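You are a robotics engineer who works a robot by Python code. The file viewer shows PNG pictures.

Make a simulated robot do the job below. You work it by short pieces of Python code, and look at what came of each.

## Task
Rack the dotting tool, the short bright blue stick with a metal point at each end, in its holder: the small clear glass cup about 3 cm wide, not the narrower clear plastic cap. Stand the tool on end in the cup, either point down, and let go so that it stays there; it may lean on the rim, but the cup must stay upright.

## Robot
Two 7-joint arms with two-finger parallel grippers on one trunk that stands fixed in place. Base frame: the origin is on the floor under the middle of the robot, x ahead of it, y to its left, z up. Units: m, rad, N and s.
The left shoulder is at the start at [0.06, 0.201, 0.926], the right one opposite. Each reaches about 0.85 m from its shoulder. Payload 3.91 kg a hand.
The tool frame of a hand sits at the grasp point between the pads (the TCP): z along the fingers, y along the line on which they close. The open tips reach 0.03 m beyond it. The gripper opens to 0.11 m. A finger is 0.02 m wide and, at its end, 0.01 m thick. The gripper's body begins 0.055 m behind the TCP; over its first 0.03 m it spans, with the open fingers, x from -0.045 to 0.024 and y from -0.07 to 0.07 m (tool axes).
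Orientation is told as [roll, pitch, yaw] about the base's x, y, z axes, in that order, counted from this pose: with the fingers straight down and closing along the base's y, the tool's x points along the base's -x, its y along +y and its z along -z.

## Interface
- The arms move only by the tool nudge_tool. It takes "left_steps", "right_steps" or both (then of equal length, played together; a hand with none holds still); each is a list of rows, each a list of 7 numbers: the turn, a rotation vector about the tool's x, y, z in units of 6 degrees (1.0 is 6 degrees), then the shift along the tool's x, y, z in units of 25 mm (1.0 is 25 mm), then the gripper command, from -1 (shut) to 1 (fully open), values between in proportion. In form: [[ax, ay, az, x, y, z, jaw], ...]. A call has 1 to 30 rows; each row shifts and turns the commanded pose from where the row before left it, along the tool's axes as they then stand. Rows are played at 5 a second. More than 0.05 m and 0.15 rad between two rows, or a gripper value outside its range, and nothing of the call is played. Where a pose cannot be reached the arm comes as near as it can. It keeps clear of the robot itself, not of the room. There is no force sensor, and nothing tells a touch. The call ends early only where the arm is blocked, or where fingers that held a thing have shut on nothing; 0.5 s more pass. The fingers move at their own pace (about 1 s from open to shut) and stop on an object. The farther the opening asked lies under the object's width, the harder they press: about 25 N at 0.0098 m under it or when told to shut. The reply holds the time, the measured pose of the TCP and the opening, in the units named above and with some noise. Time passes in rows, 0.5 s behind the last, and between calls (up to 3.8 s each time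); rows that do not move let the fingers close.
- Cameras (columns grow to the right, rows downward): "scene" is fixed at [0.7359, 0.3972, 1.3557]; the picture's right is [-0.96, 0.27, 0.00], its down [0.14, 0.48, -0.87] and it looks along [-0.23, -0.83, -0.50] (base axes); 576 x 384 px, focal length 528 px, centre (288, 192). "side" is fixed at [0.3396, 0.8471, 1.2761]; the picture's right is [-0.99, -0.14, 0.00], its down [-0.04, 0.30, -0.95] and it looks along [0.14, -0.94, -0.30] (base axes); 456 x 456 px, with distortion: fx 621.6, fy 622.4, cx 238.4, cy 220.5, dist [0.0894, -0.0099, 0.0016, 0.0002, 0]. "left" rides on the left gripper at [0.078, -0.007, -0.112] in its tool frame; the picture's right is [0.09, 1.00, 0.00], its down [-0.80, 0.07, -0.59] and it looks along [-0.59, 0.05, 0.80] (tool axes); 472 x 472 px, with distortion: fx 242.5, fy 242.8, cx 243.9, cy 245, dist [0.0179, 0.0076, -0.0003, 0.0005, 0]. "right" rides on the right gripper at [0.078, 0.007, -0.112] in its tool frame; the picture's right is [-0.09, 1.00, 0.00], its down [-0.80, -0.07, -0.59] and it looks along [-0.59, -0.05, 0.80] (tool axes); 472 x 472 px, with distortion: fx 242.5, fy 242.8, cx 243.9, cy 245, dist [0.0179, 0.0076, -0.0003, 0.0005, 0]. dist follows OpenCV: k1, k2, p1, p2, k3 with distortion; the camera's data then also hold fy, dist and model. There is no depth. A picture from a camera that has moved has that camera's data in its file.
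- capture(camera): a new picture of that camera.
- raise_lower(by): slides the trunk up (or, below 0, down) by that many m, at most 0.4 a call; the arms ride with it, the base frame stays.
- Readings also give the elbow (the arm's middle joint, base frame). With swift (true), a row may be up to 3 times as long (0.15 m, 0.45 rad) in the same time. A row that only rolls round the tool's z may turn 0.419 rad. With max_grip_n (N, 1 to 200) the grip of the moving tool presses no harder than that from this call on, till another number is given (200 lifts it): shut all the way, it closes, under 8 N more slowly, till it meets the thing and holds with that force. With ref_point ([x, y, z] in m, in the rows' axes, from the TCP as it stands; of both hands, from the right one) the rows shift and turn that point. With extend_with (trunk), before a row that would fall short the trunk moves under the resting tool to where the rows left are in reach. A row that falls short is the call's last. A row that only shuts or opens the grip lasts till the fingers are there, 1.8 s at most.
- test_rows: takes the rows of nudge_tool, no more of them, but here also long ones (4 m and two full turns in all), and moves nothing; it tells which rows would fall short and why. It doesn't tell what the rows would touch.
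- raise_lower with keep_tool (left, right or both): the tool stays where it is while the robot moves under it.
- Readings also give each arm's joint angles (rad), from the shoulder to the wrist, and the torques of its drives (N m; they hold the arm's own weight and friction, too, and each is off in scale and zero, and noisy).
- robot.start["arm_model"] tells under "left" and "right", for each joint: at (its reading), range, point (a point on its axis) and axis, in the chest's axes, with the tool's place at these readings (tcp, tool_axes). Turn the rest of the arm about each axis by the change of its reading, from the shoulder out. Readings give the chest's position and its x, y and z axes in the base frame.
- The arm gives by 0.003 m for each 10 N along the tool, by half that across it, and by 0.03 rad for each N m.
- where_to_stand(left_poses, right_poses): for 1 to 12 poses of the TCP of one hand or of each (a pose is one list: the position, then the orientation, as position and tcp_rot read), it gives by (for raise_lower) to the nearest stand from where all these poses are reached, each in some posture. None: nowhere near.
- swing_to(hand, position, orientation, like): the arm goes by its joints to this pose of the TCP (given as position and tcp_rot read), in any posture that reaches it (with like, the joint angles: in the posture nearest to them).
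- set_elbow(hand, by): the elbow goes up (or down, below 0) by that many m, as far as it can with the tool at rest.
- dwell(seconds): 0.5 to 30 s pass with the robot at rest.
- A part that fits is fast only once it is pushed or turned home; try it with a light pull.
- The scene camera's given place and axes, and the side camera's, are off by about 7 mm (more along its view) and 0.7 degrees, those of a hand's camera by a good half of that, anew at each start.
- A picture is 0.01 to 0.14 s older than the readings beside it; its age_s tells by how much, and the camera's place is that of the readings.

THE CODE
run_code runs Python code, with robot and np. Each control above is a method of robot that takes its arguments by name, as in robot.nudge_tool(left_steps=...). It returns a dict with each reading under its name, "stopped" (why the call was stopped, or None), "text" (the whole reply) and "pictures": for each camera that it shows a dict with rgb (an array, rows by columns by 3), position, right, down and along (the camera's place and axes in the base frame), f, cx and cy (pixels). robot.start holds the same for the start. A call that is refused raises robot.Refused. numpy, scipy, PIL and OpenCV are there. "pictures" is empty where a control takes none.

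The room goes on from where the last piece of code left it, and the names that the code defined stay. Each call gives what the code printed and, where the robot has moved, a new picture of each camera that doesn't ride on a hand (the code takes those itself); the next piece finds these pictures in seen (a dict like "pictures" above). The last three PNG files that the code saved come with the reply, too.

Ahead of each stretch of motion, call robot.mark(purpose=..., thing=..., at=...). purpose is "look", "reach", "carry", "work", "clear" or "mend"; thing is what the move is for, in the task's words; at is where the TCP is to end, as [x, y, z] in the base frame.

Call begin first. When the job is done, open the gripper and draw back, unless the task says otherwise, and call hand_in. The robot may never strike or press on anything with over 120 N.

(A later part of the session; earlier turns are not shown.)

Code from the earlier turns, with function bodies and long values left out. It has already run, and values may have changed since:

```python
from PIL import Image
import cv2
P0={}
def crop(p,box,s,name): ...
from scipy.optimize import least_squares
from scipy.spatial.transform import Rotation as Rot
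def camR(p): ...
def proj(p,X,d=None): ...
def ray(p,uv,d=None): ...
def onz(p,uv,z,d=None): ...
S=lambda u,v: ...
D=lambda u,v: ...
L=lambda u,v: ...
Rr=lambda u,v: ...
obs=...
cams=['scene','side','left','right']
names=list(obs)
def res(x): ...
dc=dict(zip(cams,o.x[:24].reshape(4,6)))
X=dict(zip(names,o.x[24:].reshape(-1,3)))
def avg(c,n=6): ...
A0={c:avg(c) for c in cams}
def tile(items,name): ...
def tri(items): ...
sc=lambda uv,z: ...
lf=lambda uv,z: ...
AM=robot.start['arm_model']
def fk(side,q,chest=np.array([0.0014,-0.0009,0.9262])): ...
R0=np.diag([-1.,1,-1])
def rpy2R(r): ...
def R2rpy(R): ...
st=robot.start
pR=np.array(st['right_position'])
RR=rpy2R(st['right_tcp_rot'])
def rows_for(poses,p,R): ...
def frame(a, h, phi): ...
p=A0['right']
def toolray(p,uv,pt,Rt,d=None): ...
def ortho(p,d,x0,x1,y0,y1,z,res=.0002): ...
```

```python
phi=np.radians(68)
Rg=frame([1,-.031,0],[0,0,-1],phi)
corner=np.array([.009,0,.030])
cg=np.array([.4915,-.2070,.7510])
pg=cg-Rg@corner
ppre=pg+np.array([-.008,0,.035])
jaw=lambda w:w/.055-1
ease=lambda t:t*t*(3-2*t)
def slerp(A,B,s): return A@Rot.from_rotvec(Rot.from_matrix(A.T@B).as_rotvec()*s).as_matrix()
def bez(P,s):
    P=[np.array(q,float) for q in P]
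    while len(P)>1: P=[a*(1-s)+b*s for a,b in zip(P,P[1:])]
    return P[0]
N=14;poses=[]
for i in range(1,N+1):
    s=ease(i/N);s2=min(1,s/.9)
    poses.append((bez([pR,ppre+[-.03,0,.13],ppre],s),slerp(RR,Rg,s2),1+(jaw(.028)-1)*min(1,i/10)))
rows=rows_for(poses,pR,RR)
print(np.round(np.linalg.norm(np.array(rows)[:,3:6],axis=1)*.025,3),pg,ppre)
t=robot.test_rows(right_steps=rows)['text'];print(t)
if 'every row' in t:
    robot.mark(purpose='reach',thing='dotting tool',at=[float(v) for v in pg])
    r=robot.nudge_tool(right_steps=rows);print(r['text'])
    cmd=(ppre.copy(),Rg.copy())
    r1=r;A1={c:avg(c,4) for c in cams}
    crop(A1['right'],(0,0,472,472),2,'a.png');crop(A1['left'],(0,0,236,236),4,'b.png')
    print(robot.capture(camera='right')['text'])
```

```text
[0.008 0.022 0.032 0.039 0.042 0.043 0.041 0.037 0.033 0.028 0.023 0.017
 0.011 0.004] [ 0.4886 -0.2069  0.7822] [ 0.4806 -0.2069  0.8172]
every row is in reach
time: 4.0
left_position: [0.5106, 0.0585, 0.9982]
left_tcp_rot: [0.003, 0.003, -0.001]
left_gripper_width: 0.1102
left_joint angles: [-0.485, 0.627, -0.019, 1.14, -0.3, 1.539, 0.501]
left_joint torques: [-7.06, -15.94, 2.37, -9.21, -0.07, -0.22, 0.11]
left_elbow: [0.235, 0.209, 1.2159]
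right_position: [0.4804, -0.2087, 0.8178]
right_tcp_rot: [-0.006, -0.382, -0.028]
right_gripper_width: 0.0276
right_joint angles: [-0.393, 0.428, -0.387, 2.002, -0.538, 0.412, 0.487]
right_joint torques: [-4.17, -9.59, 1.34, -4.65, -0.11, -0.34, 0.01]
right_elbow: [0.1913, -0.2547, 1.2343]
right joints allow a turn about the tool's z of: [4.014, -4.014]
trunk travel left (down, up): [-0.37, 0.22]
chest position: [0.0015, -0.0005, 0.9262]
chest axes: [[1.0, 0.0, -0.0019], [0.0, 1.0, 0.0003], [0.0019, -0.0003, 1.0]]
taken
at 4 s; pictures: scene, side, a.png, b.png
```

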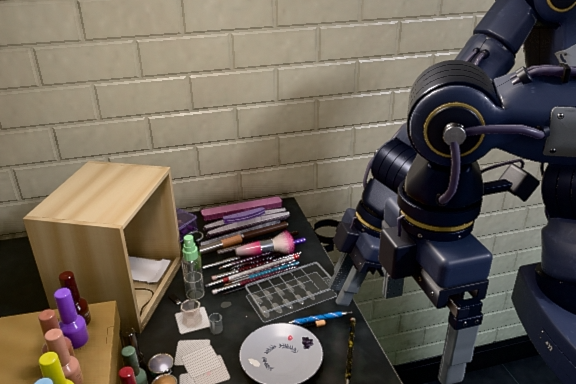

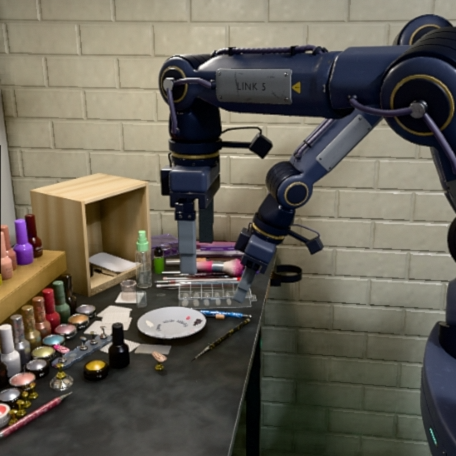

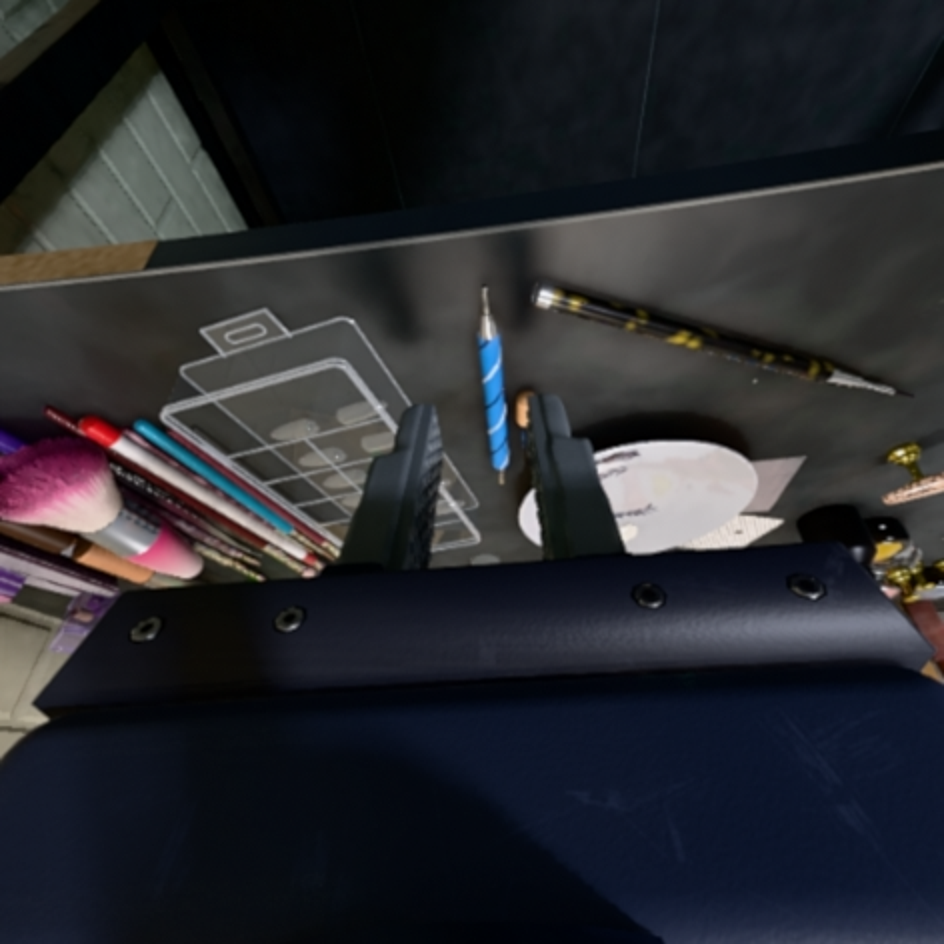

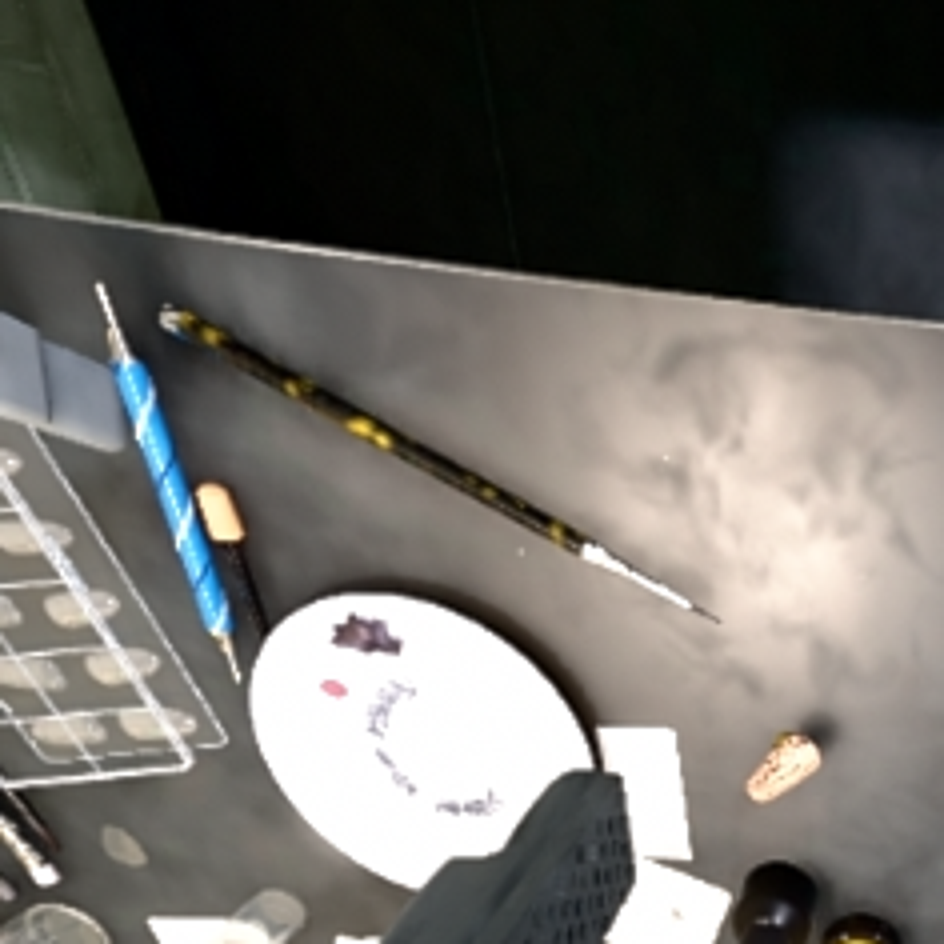

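```python
crop(A1['right'],(190,130,310,260),8,'a.png')
tile([(A1['scene'],(315,260,375,330),10),(A1['side'],(220,262,270,332),10)],'b.png')
tile([(A0['left'],(120,180,180,240),8),(A0['left'],(305,195,365,255),8),(A1['right'],(400,175,472,260),6)],'c.png')
print({k:v for k,v in A1['right'].items() if k!='rgb'})
r=robot.capture(camera='right');print(r.keys())
```

```text
{'position': array([ 0.3659, -0.1984,  0.892 ]), 'right': array([0.1107, 0.9935, 0.0293]), 'down': array([ 0.5203, -0.083 ,  0.8499]), 'along': array([ 0.8468, -0.0789, -0.526 ]), 'f': 242.5, 'cx': 243.9, 'cy': 245.0, 'fy': 242.8, 'dist': array([ 0.0179,  0.0076, -0.0003,  0.0005,  0.    ]), 'model': 'radial', 'age_s': 0.035}
dict_keys(['stopped', 'text', 'taken', 'pictures'])
at 4 s; pictures: a.png, b.png, c.png
```

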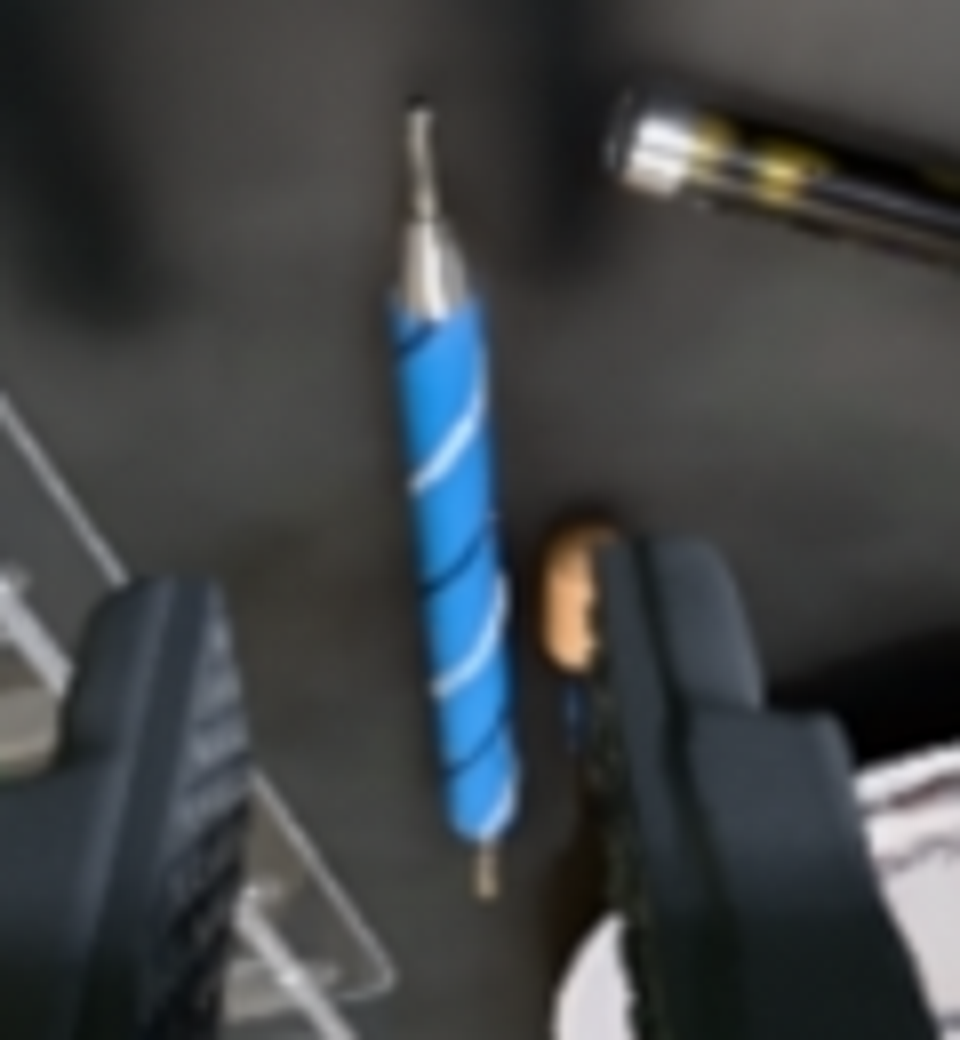

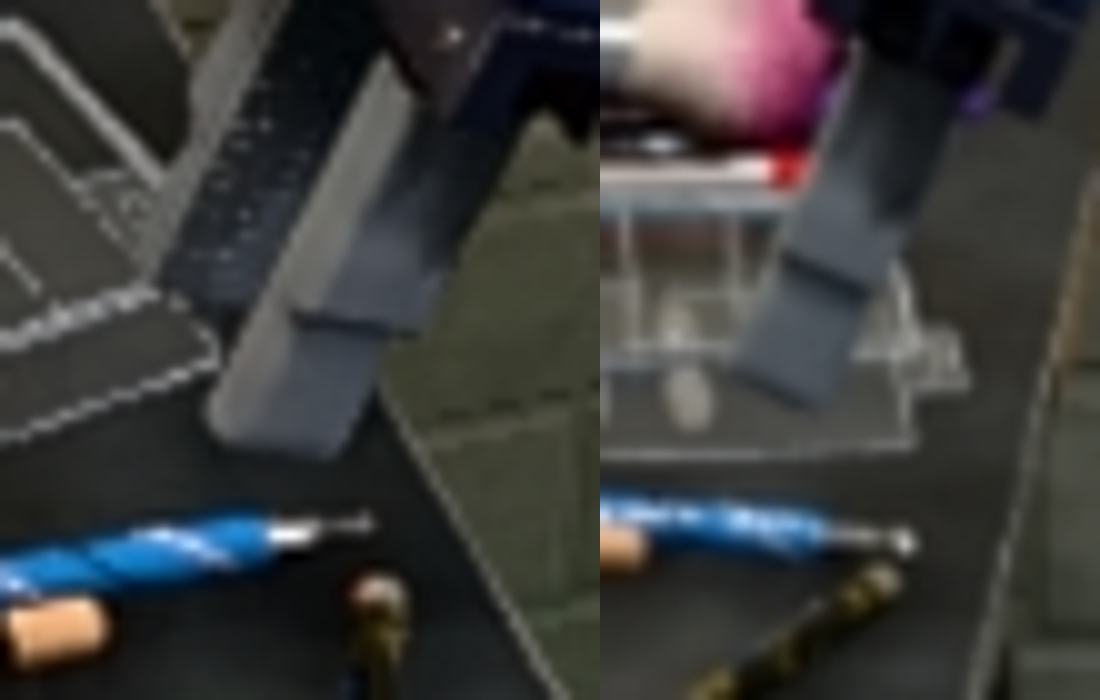

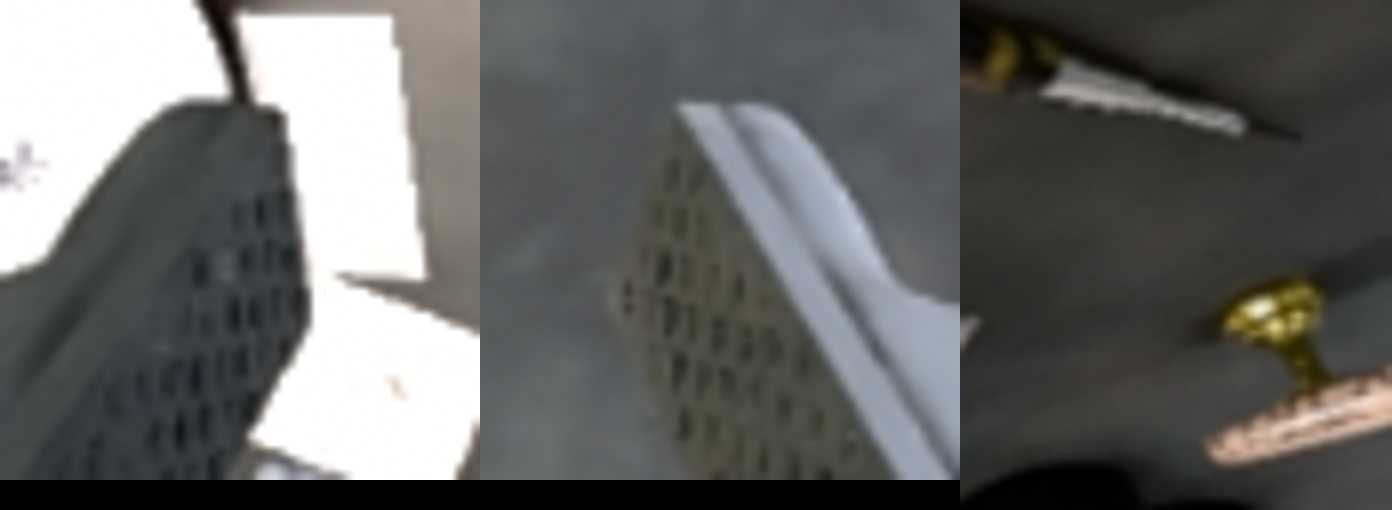

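```python
def mount(side):
    s=1 if side=='right' else -1
    t=np.arcsin(.5940);M=np.array([[0,1,0],[-np.cos(t),0,-np.sin(t)],[-np.sin(t),0,np.cos(t)]])
    Z=Rot.from_rotvec([0,0,s*np.radians(5)]).as_matrix()
    return np.array([.0777,s*.0068,-.1116]),M@Z.T
def toolpose(p,side='right'):
    c,M=mount(side);R=camR(p).T@M;R=Rot.from_matrix(R).as_matrix();return p['position']-R@c,R
for p,s in [(A0['right'],'right'),(A1['right'],'right'),(A0['left'],'left'),(A1['left'],'left')]:
    q,R=toolpose(p,s);print(q,R2rpy(R))
views={'scene':(A0['scene'],'scene'),'side':(A0['side'],'side'),'left':(A0['left'],'left'),'right':(A0['right'],'right'),'r1':(A1['right'],'right')}
Q=lambda u,v:(190+u/8,130+v/8)
obs['T1']['r1']=Q(418,108);obs['B1']['r1']=Q(436,297);obs['B2']['r1']=Q(483,815)
obs['T2']=dict(left=L(300,596),r1=Q(486,890))
obs['ytip']['r1']=(400+(1305-960)/6,175+139/6);obs['ytip']['left']=(720/4,622/4)
obs['yend']['r1']=Q(655,150)
obs['yfer']=dict(r1=(400+(1245-960)/6,175+126/6),left=(690/4,606/4),right=Rr(788,597),side=D(572,708))
obs['speck']=dict(r1=(755/2,381/2),left=L(654,440))
obs['cbox_fp']=dict(r1=Q(392,980),left=L(283,678),scene=S(570,410))
# fingertip corners: view, hand view giving the pose, sx, y, uv
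fobs=[('right','right',1,-.055,(152.2,208)),('right','right',-1,-.055,(161.5,233)),('right','right',1,.055,(330.7,193)),('right','right',-1,.055,(328,219)),
('r1','r1',1,-.0138,Q(217,578)),('r1','r1',1,.0138,Q(597,545)),('r1','r1',-1,-.0138,Q(252,775)),
('left','left',1,-.055,(120+284/8,180+110/8)),('left','left',-1,-.055,(120+312/8,180+318/8)),('left','left',1,.055,(305+(678-480)/8,195+102/8)),('left','left',-1,.055,(305+(606-480)/8,195+300/8)),
('scene','r1',-1,-.0138,(315+15.8,260+28.8))]
def dworld(p,cam,d):
    if cam in('scene','side'): return d
    R=camR(p);return np.r_[R.T@d[:3],R.T@d[3:]]
def bundle():
    global names,X,dv,fg,dm
    names=list(obs);vs=list(views);nv=len(vs)
    def un(x):
        dm=dict(zip(cams,x[:24].reshape(4,6)));e=x[24:24+6*nv].reshape(-1,6)
        dv={v:dworld(views[v][0],views[v][1],dm[views[v][1]])+e[i] for i,v in enumerate(vs)}
        return dm,e,dv,x[24+6*nv:26+6*nv],x[26+6*nv:].reshape(-1,3)
    def fpt(hv,e,fg,sx,y):
        p=views[hv][0];q,R=toolpose(p,views[hv][1]);ee=e[vs.index(hv)]
        W=q+R@np.array([sx*fg[0],y,fg[1]]);return W+ee[:3]+np.cross(ee[3:],W-p['position'])
    def res(x):
        dm,e,dv,fg,XX=un(x);r=[]
        for i,n in enumerate(names):
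            for v,uv in obs[n].items(): r+=list((proj(views[v][0],XX[i],dv[v])[0]-uv)/.5)
        for v,hv,sx,y,uv in fobs: r+=list((proj(views[v][0],fpt(hv,e,fg,sx,y),dv[v])[0]-uv)/.5)
        for j,c in enumerate(cams):
            s=1 if j<2 else .55
            r+=list(dm[c][:3]/(.005*s))+list(dm[c][3:]/(.008*s))
        r+=list((e[:,:3]/.0004).ravel())+list((e[:,3:]/.0015).ravel())+[(fg[0]-.01)/.001,(fg[1]-.03)/.003]
        return np.array(r)
    x0=np.r_[np.zeros(24+6*nv),.01,.03,np.concatenate([X.get(n,[.6,-.2,.76]) for n in names])]
    o=least_squares(res,x0,loss='soft_l1',x_scale=.001)
    dm,e,dv,fg,XX=un(o.x);X=dict(zip(names,XX));sd=un(np.sqrt(np.diag(np.linalg.inv(o.jac.T@o.jac))))
    print(dm,'finger',fg,sd[3])
    for i,n in enumerate(names): print(n,X[n],sd[4][i],np.round(np.concatenate([proj(views[v][0],X[n],dv[v])[0]-uv for v,uv in obs[n].items()]),1))
    print([np.round(proj(views[v][0],fpt(hv,e,fg,sx,y),dv[v])[0]-uv,1) for v,hv,sx,y,uv in fobs])
bundle()
```

```text
[ 0.4033 -0.4364  1.0904] [0.0002 0.0004 0.0009]
[ 0.4793 -0.2088  0.8174] [-0.0035 -0.3816 -0.0287]
[0.5113 0.0566 0.9976] [ 0.0005 -0.0004  0.0012]
[0.5116 0.0569 0.9974] [0.0009 0.0006 0.0012]
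{'scene': array([ 0.0042,  0.0002,  0.0027, -0.002 , -0.0045,  0.0036]), 'side': array([ 0.0027, -0.0023,  0.0003,  0.0041,  0.0014, -0.0017]), 'left': array([ 0.0013, -0.0005,  0.0004,  0.0002, -0.0024, -0.003 ]), 'right': array([ 0.001 , -0.0005,  0.0048,  0.0017,  0.0028,  0.0063])} finger [0.0093 0.0289] [0.0001 0.0015]
T1 [ 0.4671 -0.2049  0.7526] [0.0008 0.0006 0.0017] [-0.  -0.2  0.7  0.2 -0.   0.2  0.2  0.5 -0.  -0.1]
B1 [ 0.4855 -0.2054  0.753 ] [0.0008 0.0006 0.0016] [-0.2 -0.2 -1.   0.1 -0.  -0.4  0.1  0.3  0.1 -0.1]
B2 [ 0.5659 -0.2084  0.7529] [0.001  0.0007 0.0017] [-0.3  0.4  0.   0.  -0.1 -0.4 -0.2 -0.4  0.1  0.5]
red [ 0.5816 -0.1732  0.7569] [0.001  0.0008 0.0018] [ 0.1  0.2  0.3  0.1 -0.1  0.3  0.   0. ]
blob [ 0.5599 -0.1541  0.7598] [0.0009 0.0008 0.0017] [-0.   0.1  0.  -0.  -0.   0.   0.   0. ]
orange [ 0.5257 -0.1934  0.7536] [0.0009 0.0008 0.0018] [-0.2  0.  -0.1 -0.3  0.1 -0.1 -0.  -0.3]
yend [ 0.4724 -0.1864  0.7544] [0.0008 0.0006 0.0016] [ 0.4 -0.1 -0.1 -0.2  0.4  0.  -0.2 -0.6 -0.1  0.2]
ytip [ 0.5446 -0.0324  0.7528] [0.001  0.0007 0.0017] [-0.3 -0.  -0.2 -0.4  2.9  1.2 -0.1 -0.2]
rim [ 0.7225 -0.2613  0.7802] [0.0013 0.0011 0.002 ] [ 0.   0.4  0.  -0.3 -0.2  0.4 -0.1 -0.6]
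pad_nm [ 0.6993 -0.2895  0.7468] [0.0013 0.0011 0.002 ] [-0.   0.1 -0.1  0.1  0.1 -0.1]
pad_fm [ 0.7486 -0.2842  0.7477] [0.0015 0.0013 0.0022] [-0.1 -0.1  0.1 -0.1]
pad_fp [ 0.7425 -0.2362  0.7481] [0.0015 0.0016 0.0022] [-0.1 -0.1  0.1  0.1  0.2  0.1]
pad_np [ 0.6958 -0.2408  0.7482] [0.0015 0.0011 0.0021] [ 0.  -0.1  0.   0.2]
nail [ 0.663 -0.284  0.748] [0.0012 0.0011 0.0019] [ 0.2  0.1 -0.   0.2 -0.2  0.3 -0.  -0.1]
captop [ 0.6873 -0.2292  0.7768] [0.0013 0.0015 0.0021] [ 0.  -0.4 -0.2  0.1  0.2 -0.2]
capbot [ 0.688  -0.231   0.7474] [0.0013 0.0021 0.0024] [-0.3 -0.7 -0.  -0.1  0.7 -0.7]
spraybot [ 0.7102 -0.3246  0.7481] [0.0015 0.0021 0.0025] [ 0.1  0.2  0.2  0.2 -0.2  0.5]
T2 [ 0.583  -0.2094  0.7522] [0.0013 0.0008 0.0018] [-0.2  0.2  0.1 -0.2]
yfer [ 0.5405 -0.0422  0.7529] [0.0009 0.0007 0.0016] [ 0.1 -0.   0.1 -0.1 -0.4  0.3  0.1 -0.1]
speck [ 0.5295 -0.0995  0.7484] [0.0009 0.0007 0.0017] [ 0.  -0.1 -0.1  0.1]
cbox_fp [ 0.611  -0.2257  0.7486] [0.0011 0.0008 0.0018] [-0.2  0.2  0.2 -0.1  0.1  0.1]
[array([ 0.1, -0.2]), array([-0.4, -0.3]), array([ 0.3, -0.6]), array([-0.6,  0.3]), array([0.6, 0. ]), array([-2.2,  0.3]), array([0.6, 1. ]), array([-0., -0.]), array([0.1, 0. ]), array([-0.5,  0.3]), array([ 0.4, -0.2]), array([ 0.4, -0. ])]
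at 4 s; pictures: none, as the robot has not moved
```

```python
from PIL import ImageDraw
def overlay(p,d,box,s,lines):
    im=Image.fromarray(p['rgb']).crop(box);im=im.resize((im.width*s,im.height*s),Image.BICUBIC);dr=ImageDraw.Draw(im)
    for P,col in lines:
        uv=(proj(p,np.array(P),d)-box[:2])*s
        if len(uv)==1: dr.ellipse([*(uv[0]-2),*(uv[0]+2)],fill=col)
        else: dr.line([tuple(q) for q in uv],fill=col,width=1)
    return im
def hcat(ims,name):
    o=Image.new('RGB',(sum(i.width for i in ims),max(i.height for i in ims)));x=0
    for i in ims:o.paste(i,(x,0));x+=i.width
    o.save(name)
q1,R1=toolpose(A1['right'])
def tipbox(q,R,w):
    out=[]
    for s in(1,-1):
        P=[[fg[0],s*w/2,fg[1]],[-fg[0],s*w/2,fg[1]],[-fg[0],s*(w/2+.008),fg[1]],[fg[0],s*(w/2+.008),fg[1]],[fg[0],s*w/2,fg[1]]]
        out.append(([q+R@np.array(v) for v in P],'red'))
    return out
ln=tipbox(q1,R1,.0276)+[([X['T1'],X['T2']],'yellow')]
hcat([overlay(A1['scene'],dv['scene'],(320,275,365,325),12,ln),overlay(A1['side'],dv['side'],(222,280,257,325),14,ln),overlay(dict(A0['left'],rgb=A1['left']['rgb']),dv['left'],(0,65,45,125),10,ln)],'a.png')
print(q1+R1@np.array([fg[0],0,fg[1]]), R1.T@(X['T1']-q1),R1.T@(X['T2']-q1))
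```

```text
[ 0.4814 -0.209   0.7871] [0.0355 0.0038 0.0556] [-0.0719  0.0027  0.0991]
at 4 s; pictures: a.png
```

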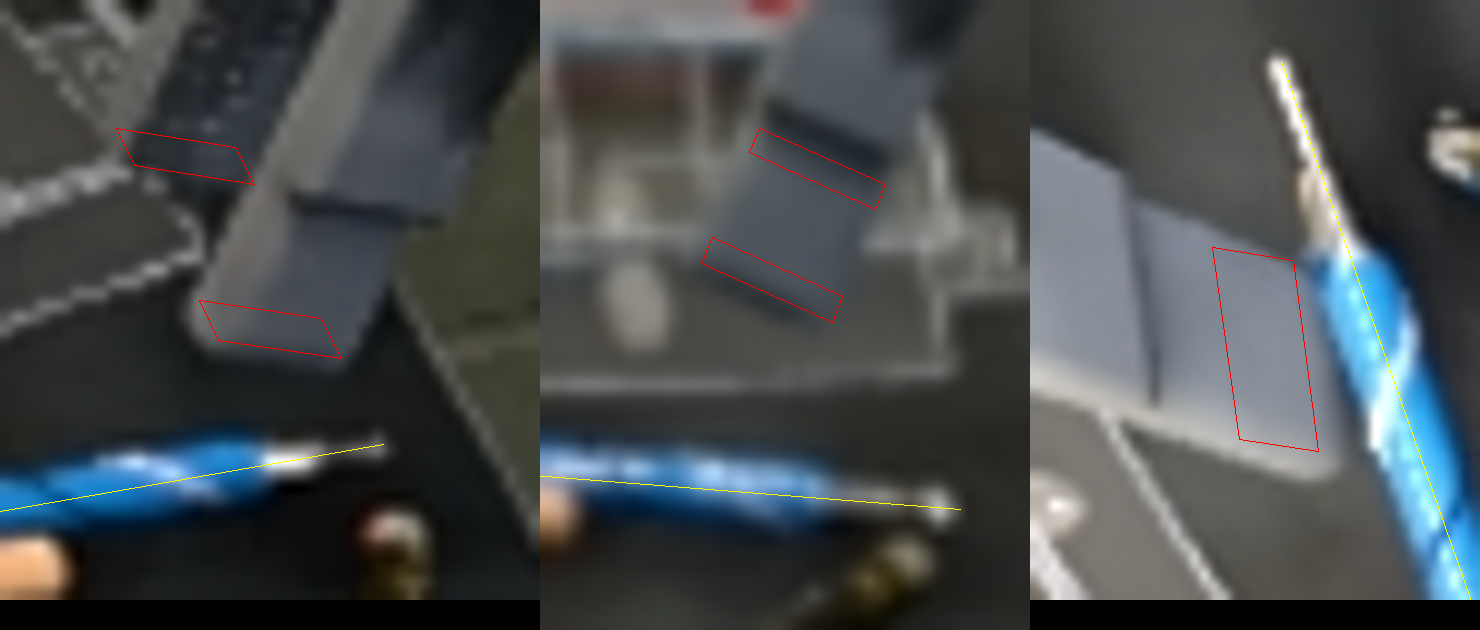

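```python
def go(poses,**kw):
    global cmd,last
    rows=rows_for(poses,*cmd)
    last=robot.nudge_tool(right_steps=rows,**kw)
    cmd=(poses[-1][0].copy(),poses[-1][1].copy())
    print('stopped',last['stopped'],'cmd',cmd[0],R2rpy(cmd[1]))
    print('\n'.join(l for l in last['text'].split('\n') if not l.startswith(('left','chest axes','trunk'))))
p0=cmd[0];p1=p0+np.array([.010,.003,-.036])
go([(bez([p0,p1+[0,0,.018],p1],ease(i/5)),Rg,jaw(.028)) for i in range(1,6)])
A2={c:avg(c,4) for c in cams}
q2,R2=toolpose(A2['right']);print(q2,R2rpy(R2),q2+R2@np.array([fg[0],0,fg[1]]), R2.T@(X['T1']-q2),R2.T@(X['T2']-q2))
ln=tipbox(q2,R2,.0276)+[([X['T1'],X['T2']],'yellow')]
hcat([overlay(A2['scene'],dv['scene'],(315,285,360,335),12,ln),overlay(A2['side'],dv['side'],(222,285,257,330),14,ln),overlay(dict(A0['left'],rgb=A2['left']['rgb']),dv['left'],(10,65,70,135),9,ln)],'a.png')
overlay(A2['right'],dworld(A2['right'],'right',dm['right']),(190,150,310,290),7,ln).save('b.png')
```

```text
stopped None cmd [ 0.4906 -0.2039  0.7812] [-0.    -0.384 -0.031]
time: 5.2
right_position: [0.4892, -0.2038, 0.7819]
right_tcp_rot: [-0.006, -0.382, -0.028]
right_gripper_width: 0.0276
right_joint angles: [-0.377, 0.546, -0.408, 1.993, -0.546, 0.302, 0.518]
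right_joint torques: [-4.15, -10.99, 1.08, -3.96, -0.11, -0.44, 0.04]
right_elbow: [0.2233, -0.2371, 1.2232]
right joints allow a turn about the tool's z of: [4.014, -4.014]
chest position: [0.0017, -0.0005, 0.9262]
[ 0.489  -0.2043  0.7821] [-0.0041 -0.3835 -0.0291] [ 0.4912 -0.2044  0.7518] [ 0.0313 -0.0012  0.0192] [-0.076  -0.0021  0.063 ]
at 5 s; pictures: scene, side, a.png, b.png
```

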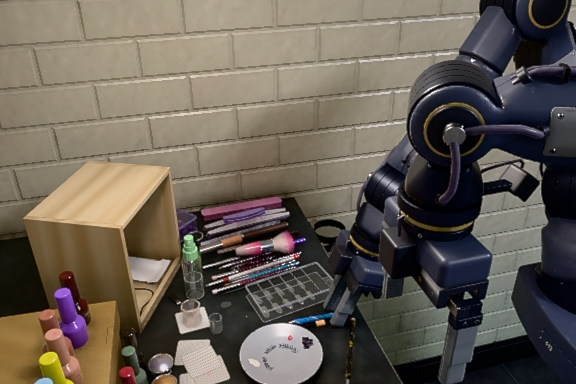

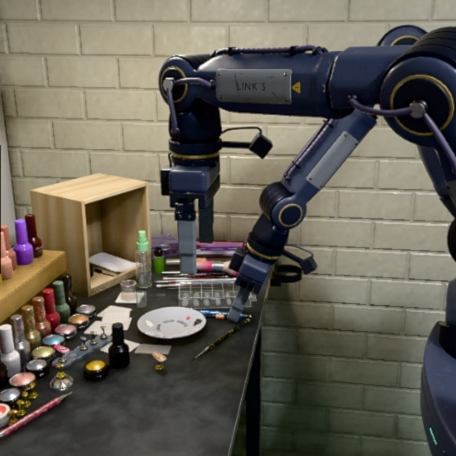

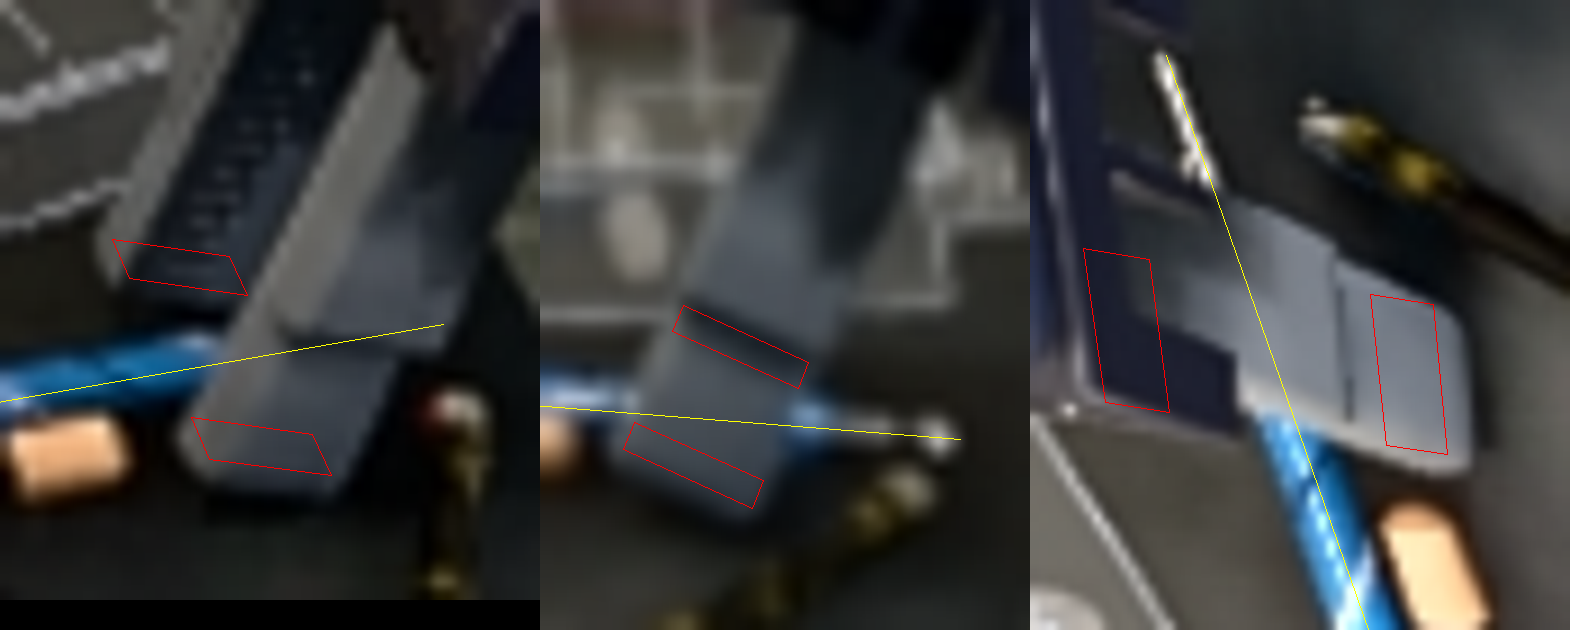

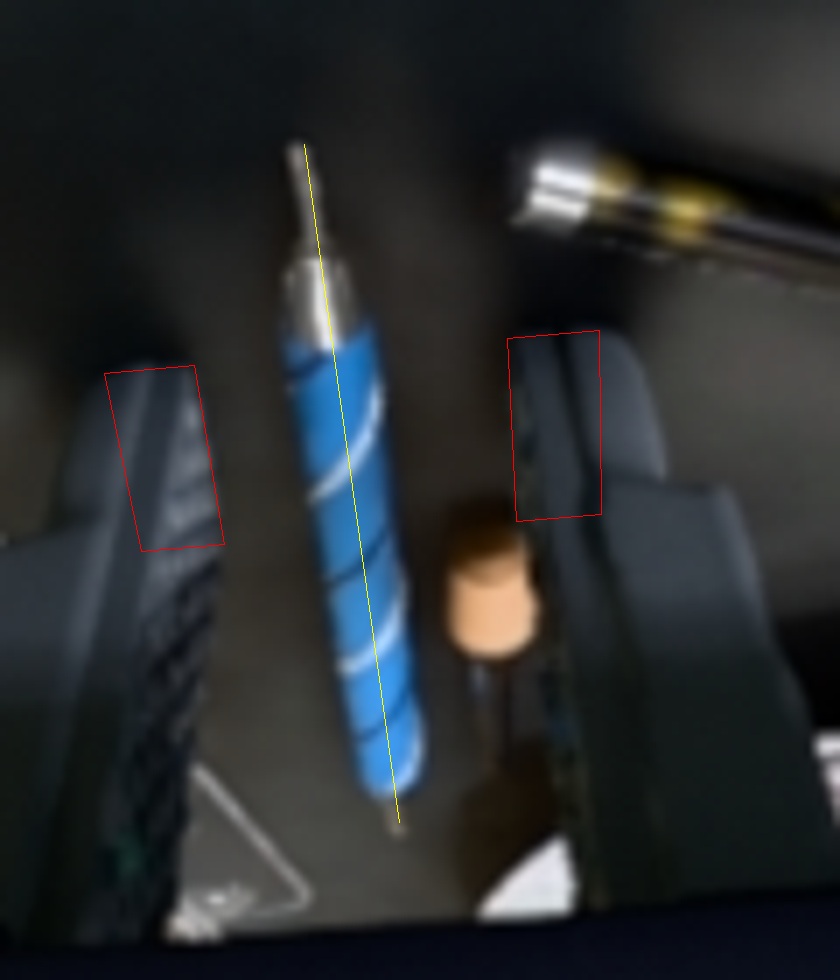

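```python
p1=cmd[0]+np.array([0,-.0012,-.0016])
go([(p1,Rg,jaw(.020)),(p1,Rg,-1),(p1,Rg,-1)],max_grip_n=18)
A3={c:avg(c,4) for c in cams}
q3,R3=toolpose(A3['right']);print(q3,R2rpy(R3),q3+R3@np.array([fg[0],0,fg[1]]), R3.T@(X['T1']-q3),R3.T@(X['T2']-q3))
ln=[([X['T1'],X['T2']],'yellow')]
hcat([overlay(A3['scene'],dv['scene'],(285,285,360,335),8,ln),overlay(A3['side'],dv['side'],(200,285,257,330),9,ln),overlay(dict(A0['left'],rgb=A3['left']['rgb']),dv['left'],(10,65,80,180),6,ln)],'a.png')
overlay(A3['right'],dworld(A3['right'],'right',dm['right']),(190,150,310,290),7,ln).save('b.png')
```

```text
stopped None cmd [ 0.4906 -0.2051  0.7796] [-0.    -0.384 -0.031]
time: 6.8
right_position: [0.4888, -0.2061, 0.7815]
right_tcp_rot: [0.0, -0.38, -0.03]
right_gripper_width: 0.0062
right_joint angles: [-0.363, 0.543, -0.4, 1.991, -0.541, 0.302, 0.508]
right_joint torques: [-4.89, -8.26, 1.52, -3.17, 0.12, -0.3, 0.08]
right_elbow: [0.223, -0.2443, 1.2156]
right joints allow a turn about the tool's z of: [4.014, -4.014]
chest position: [0.0013, -0.0005, 0.9262]
[ 0.4897 -0.2059  0.7819] [-0.0008 -0.3827 -0.0313] [ 0.4918 -0.206   0.7516] [0.0319 0.0004 0.0188] [-0.0755 -0.0005  0.0624]
at 7 s; pictures: scene, side, a.png, b.png
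```

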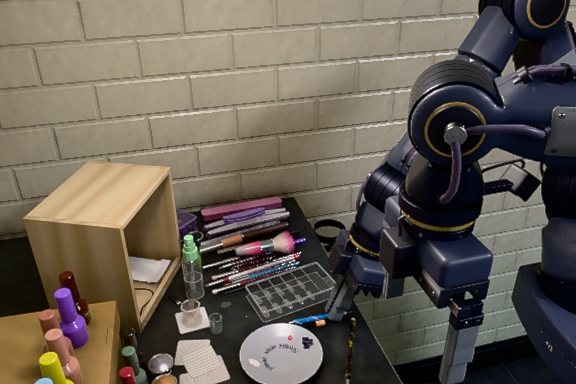

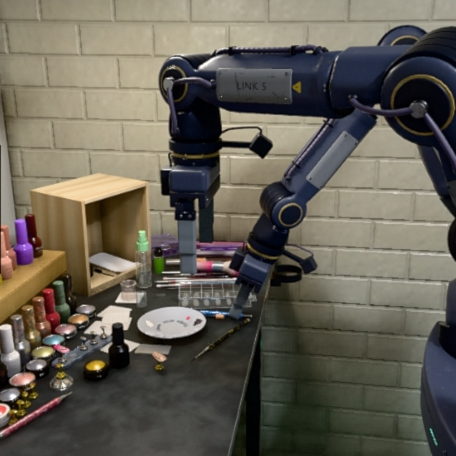

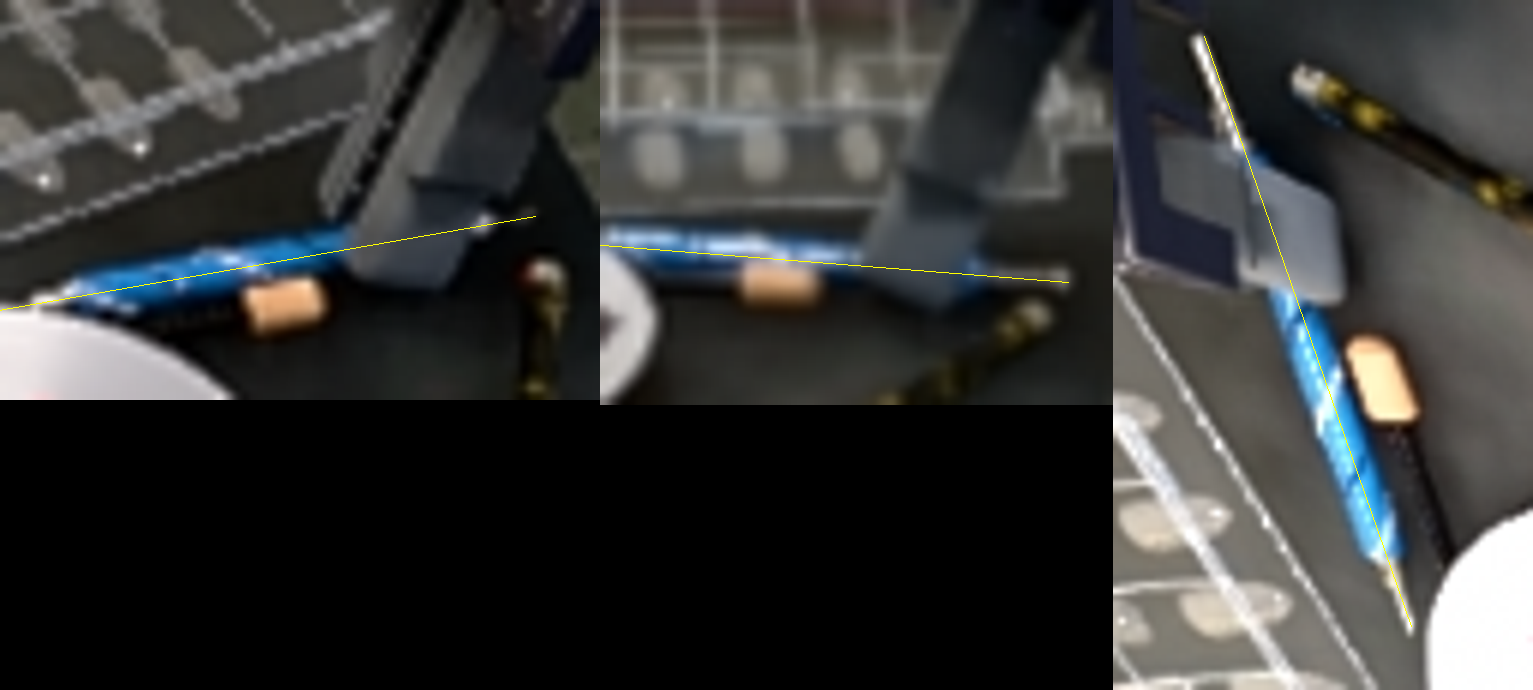

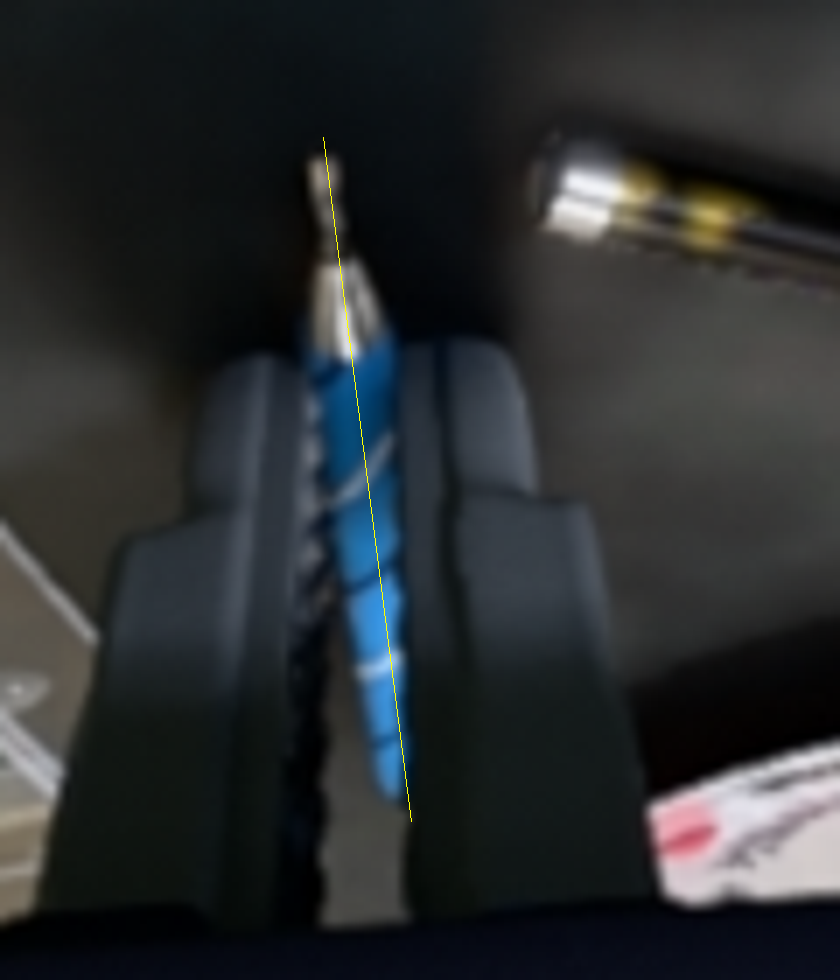

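```python
def avgf(c,n):
    return np.mean([robot.capture(camera=c)['pictures'][c]['rgb'].astype(float) for _ in range(n)],0)
F={c:avgf(c,16) for c in ['scene','side','left']}
def enh(a,box,s,lo,hi):
    b=a[box[1]:box[3],box[0]:box[2]].astype('f4');b=cv2.resize(b,None,fx=s,fy=s,interpolation=cv2.INTER_CUBIC)
    return Image.fromarray(np.clip((b-lo)/(hi-lo)*255,0,255).astype('u1'))
hcat([enh(F['scene'],(176,295,208,333),22,100,200),enh(F['scene'],(176,295,208,333),22,30,160)],'a.png')
hcat([enh(F['side'],(116,276,142,305),26,130,220),enh(F['side'],(116,276,142,305),26,40,160)],'b.png')
hcat([enh(F['left'],(34,224,72,264),18,180,255),enh(A0['right']['rgb'],(316,250,342,278),26,110,220)],'c.png')
```

```text
at 7 s; pictures: a.png, b.png, c.png
```

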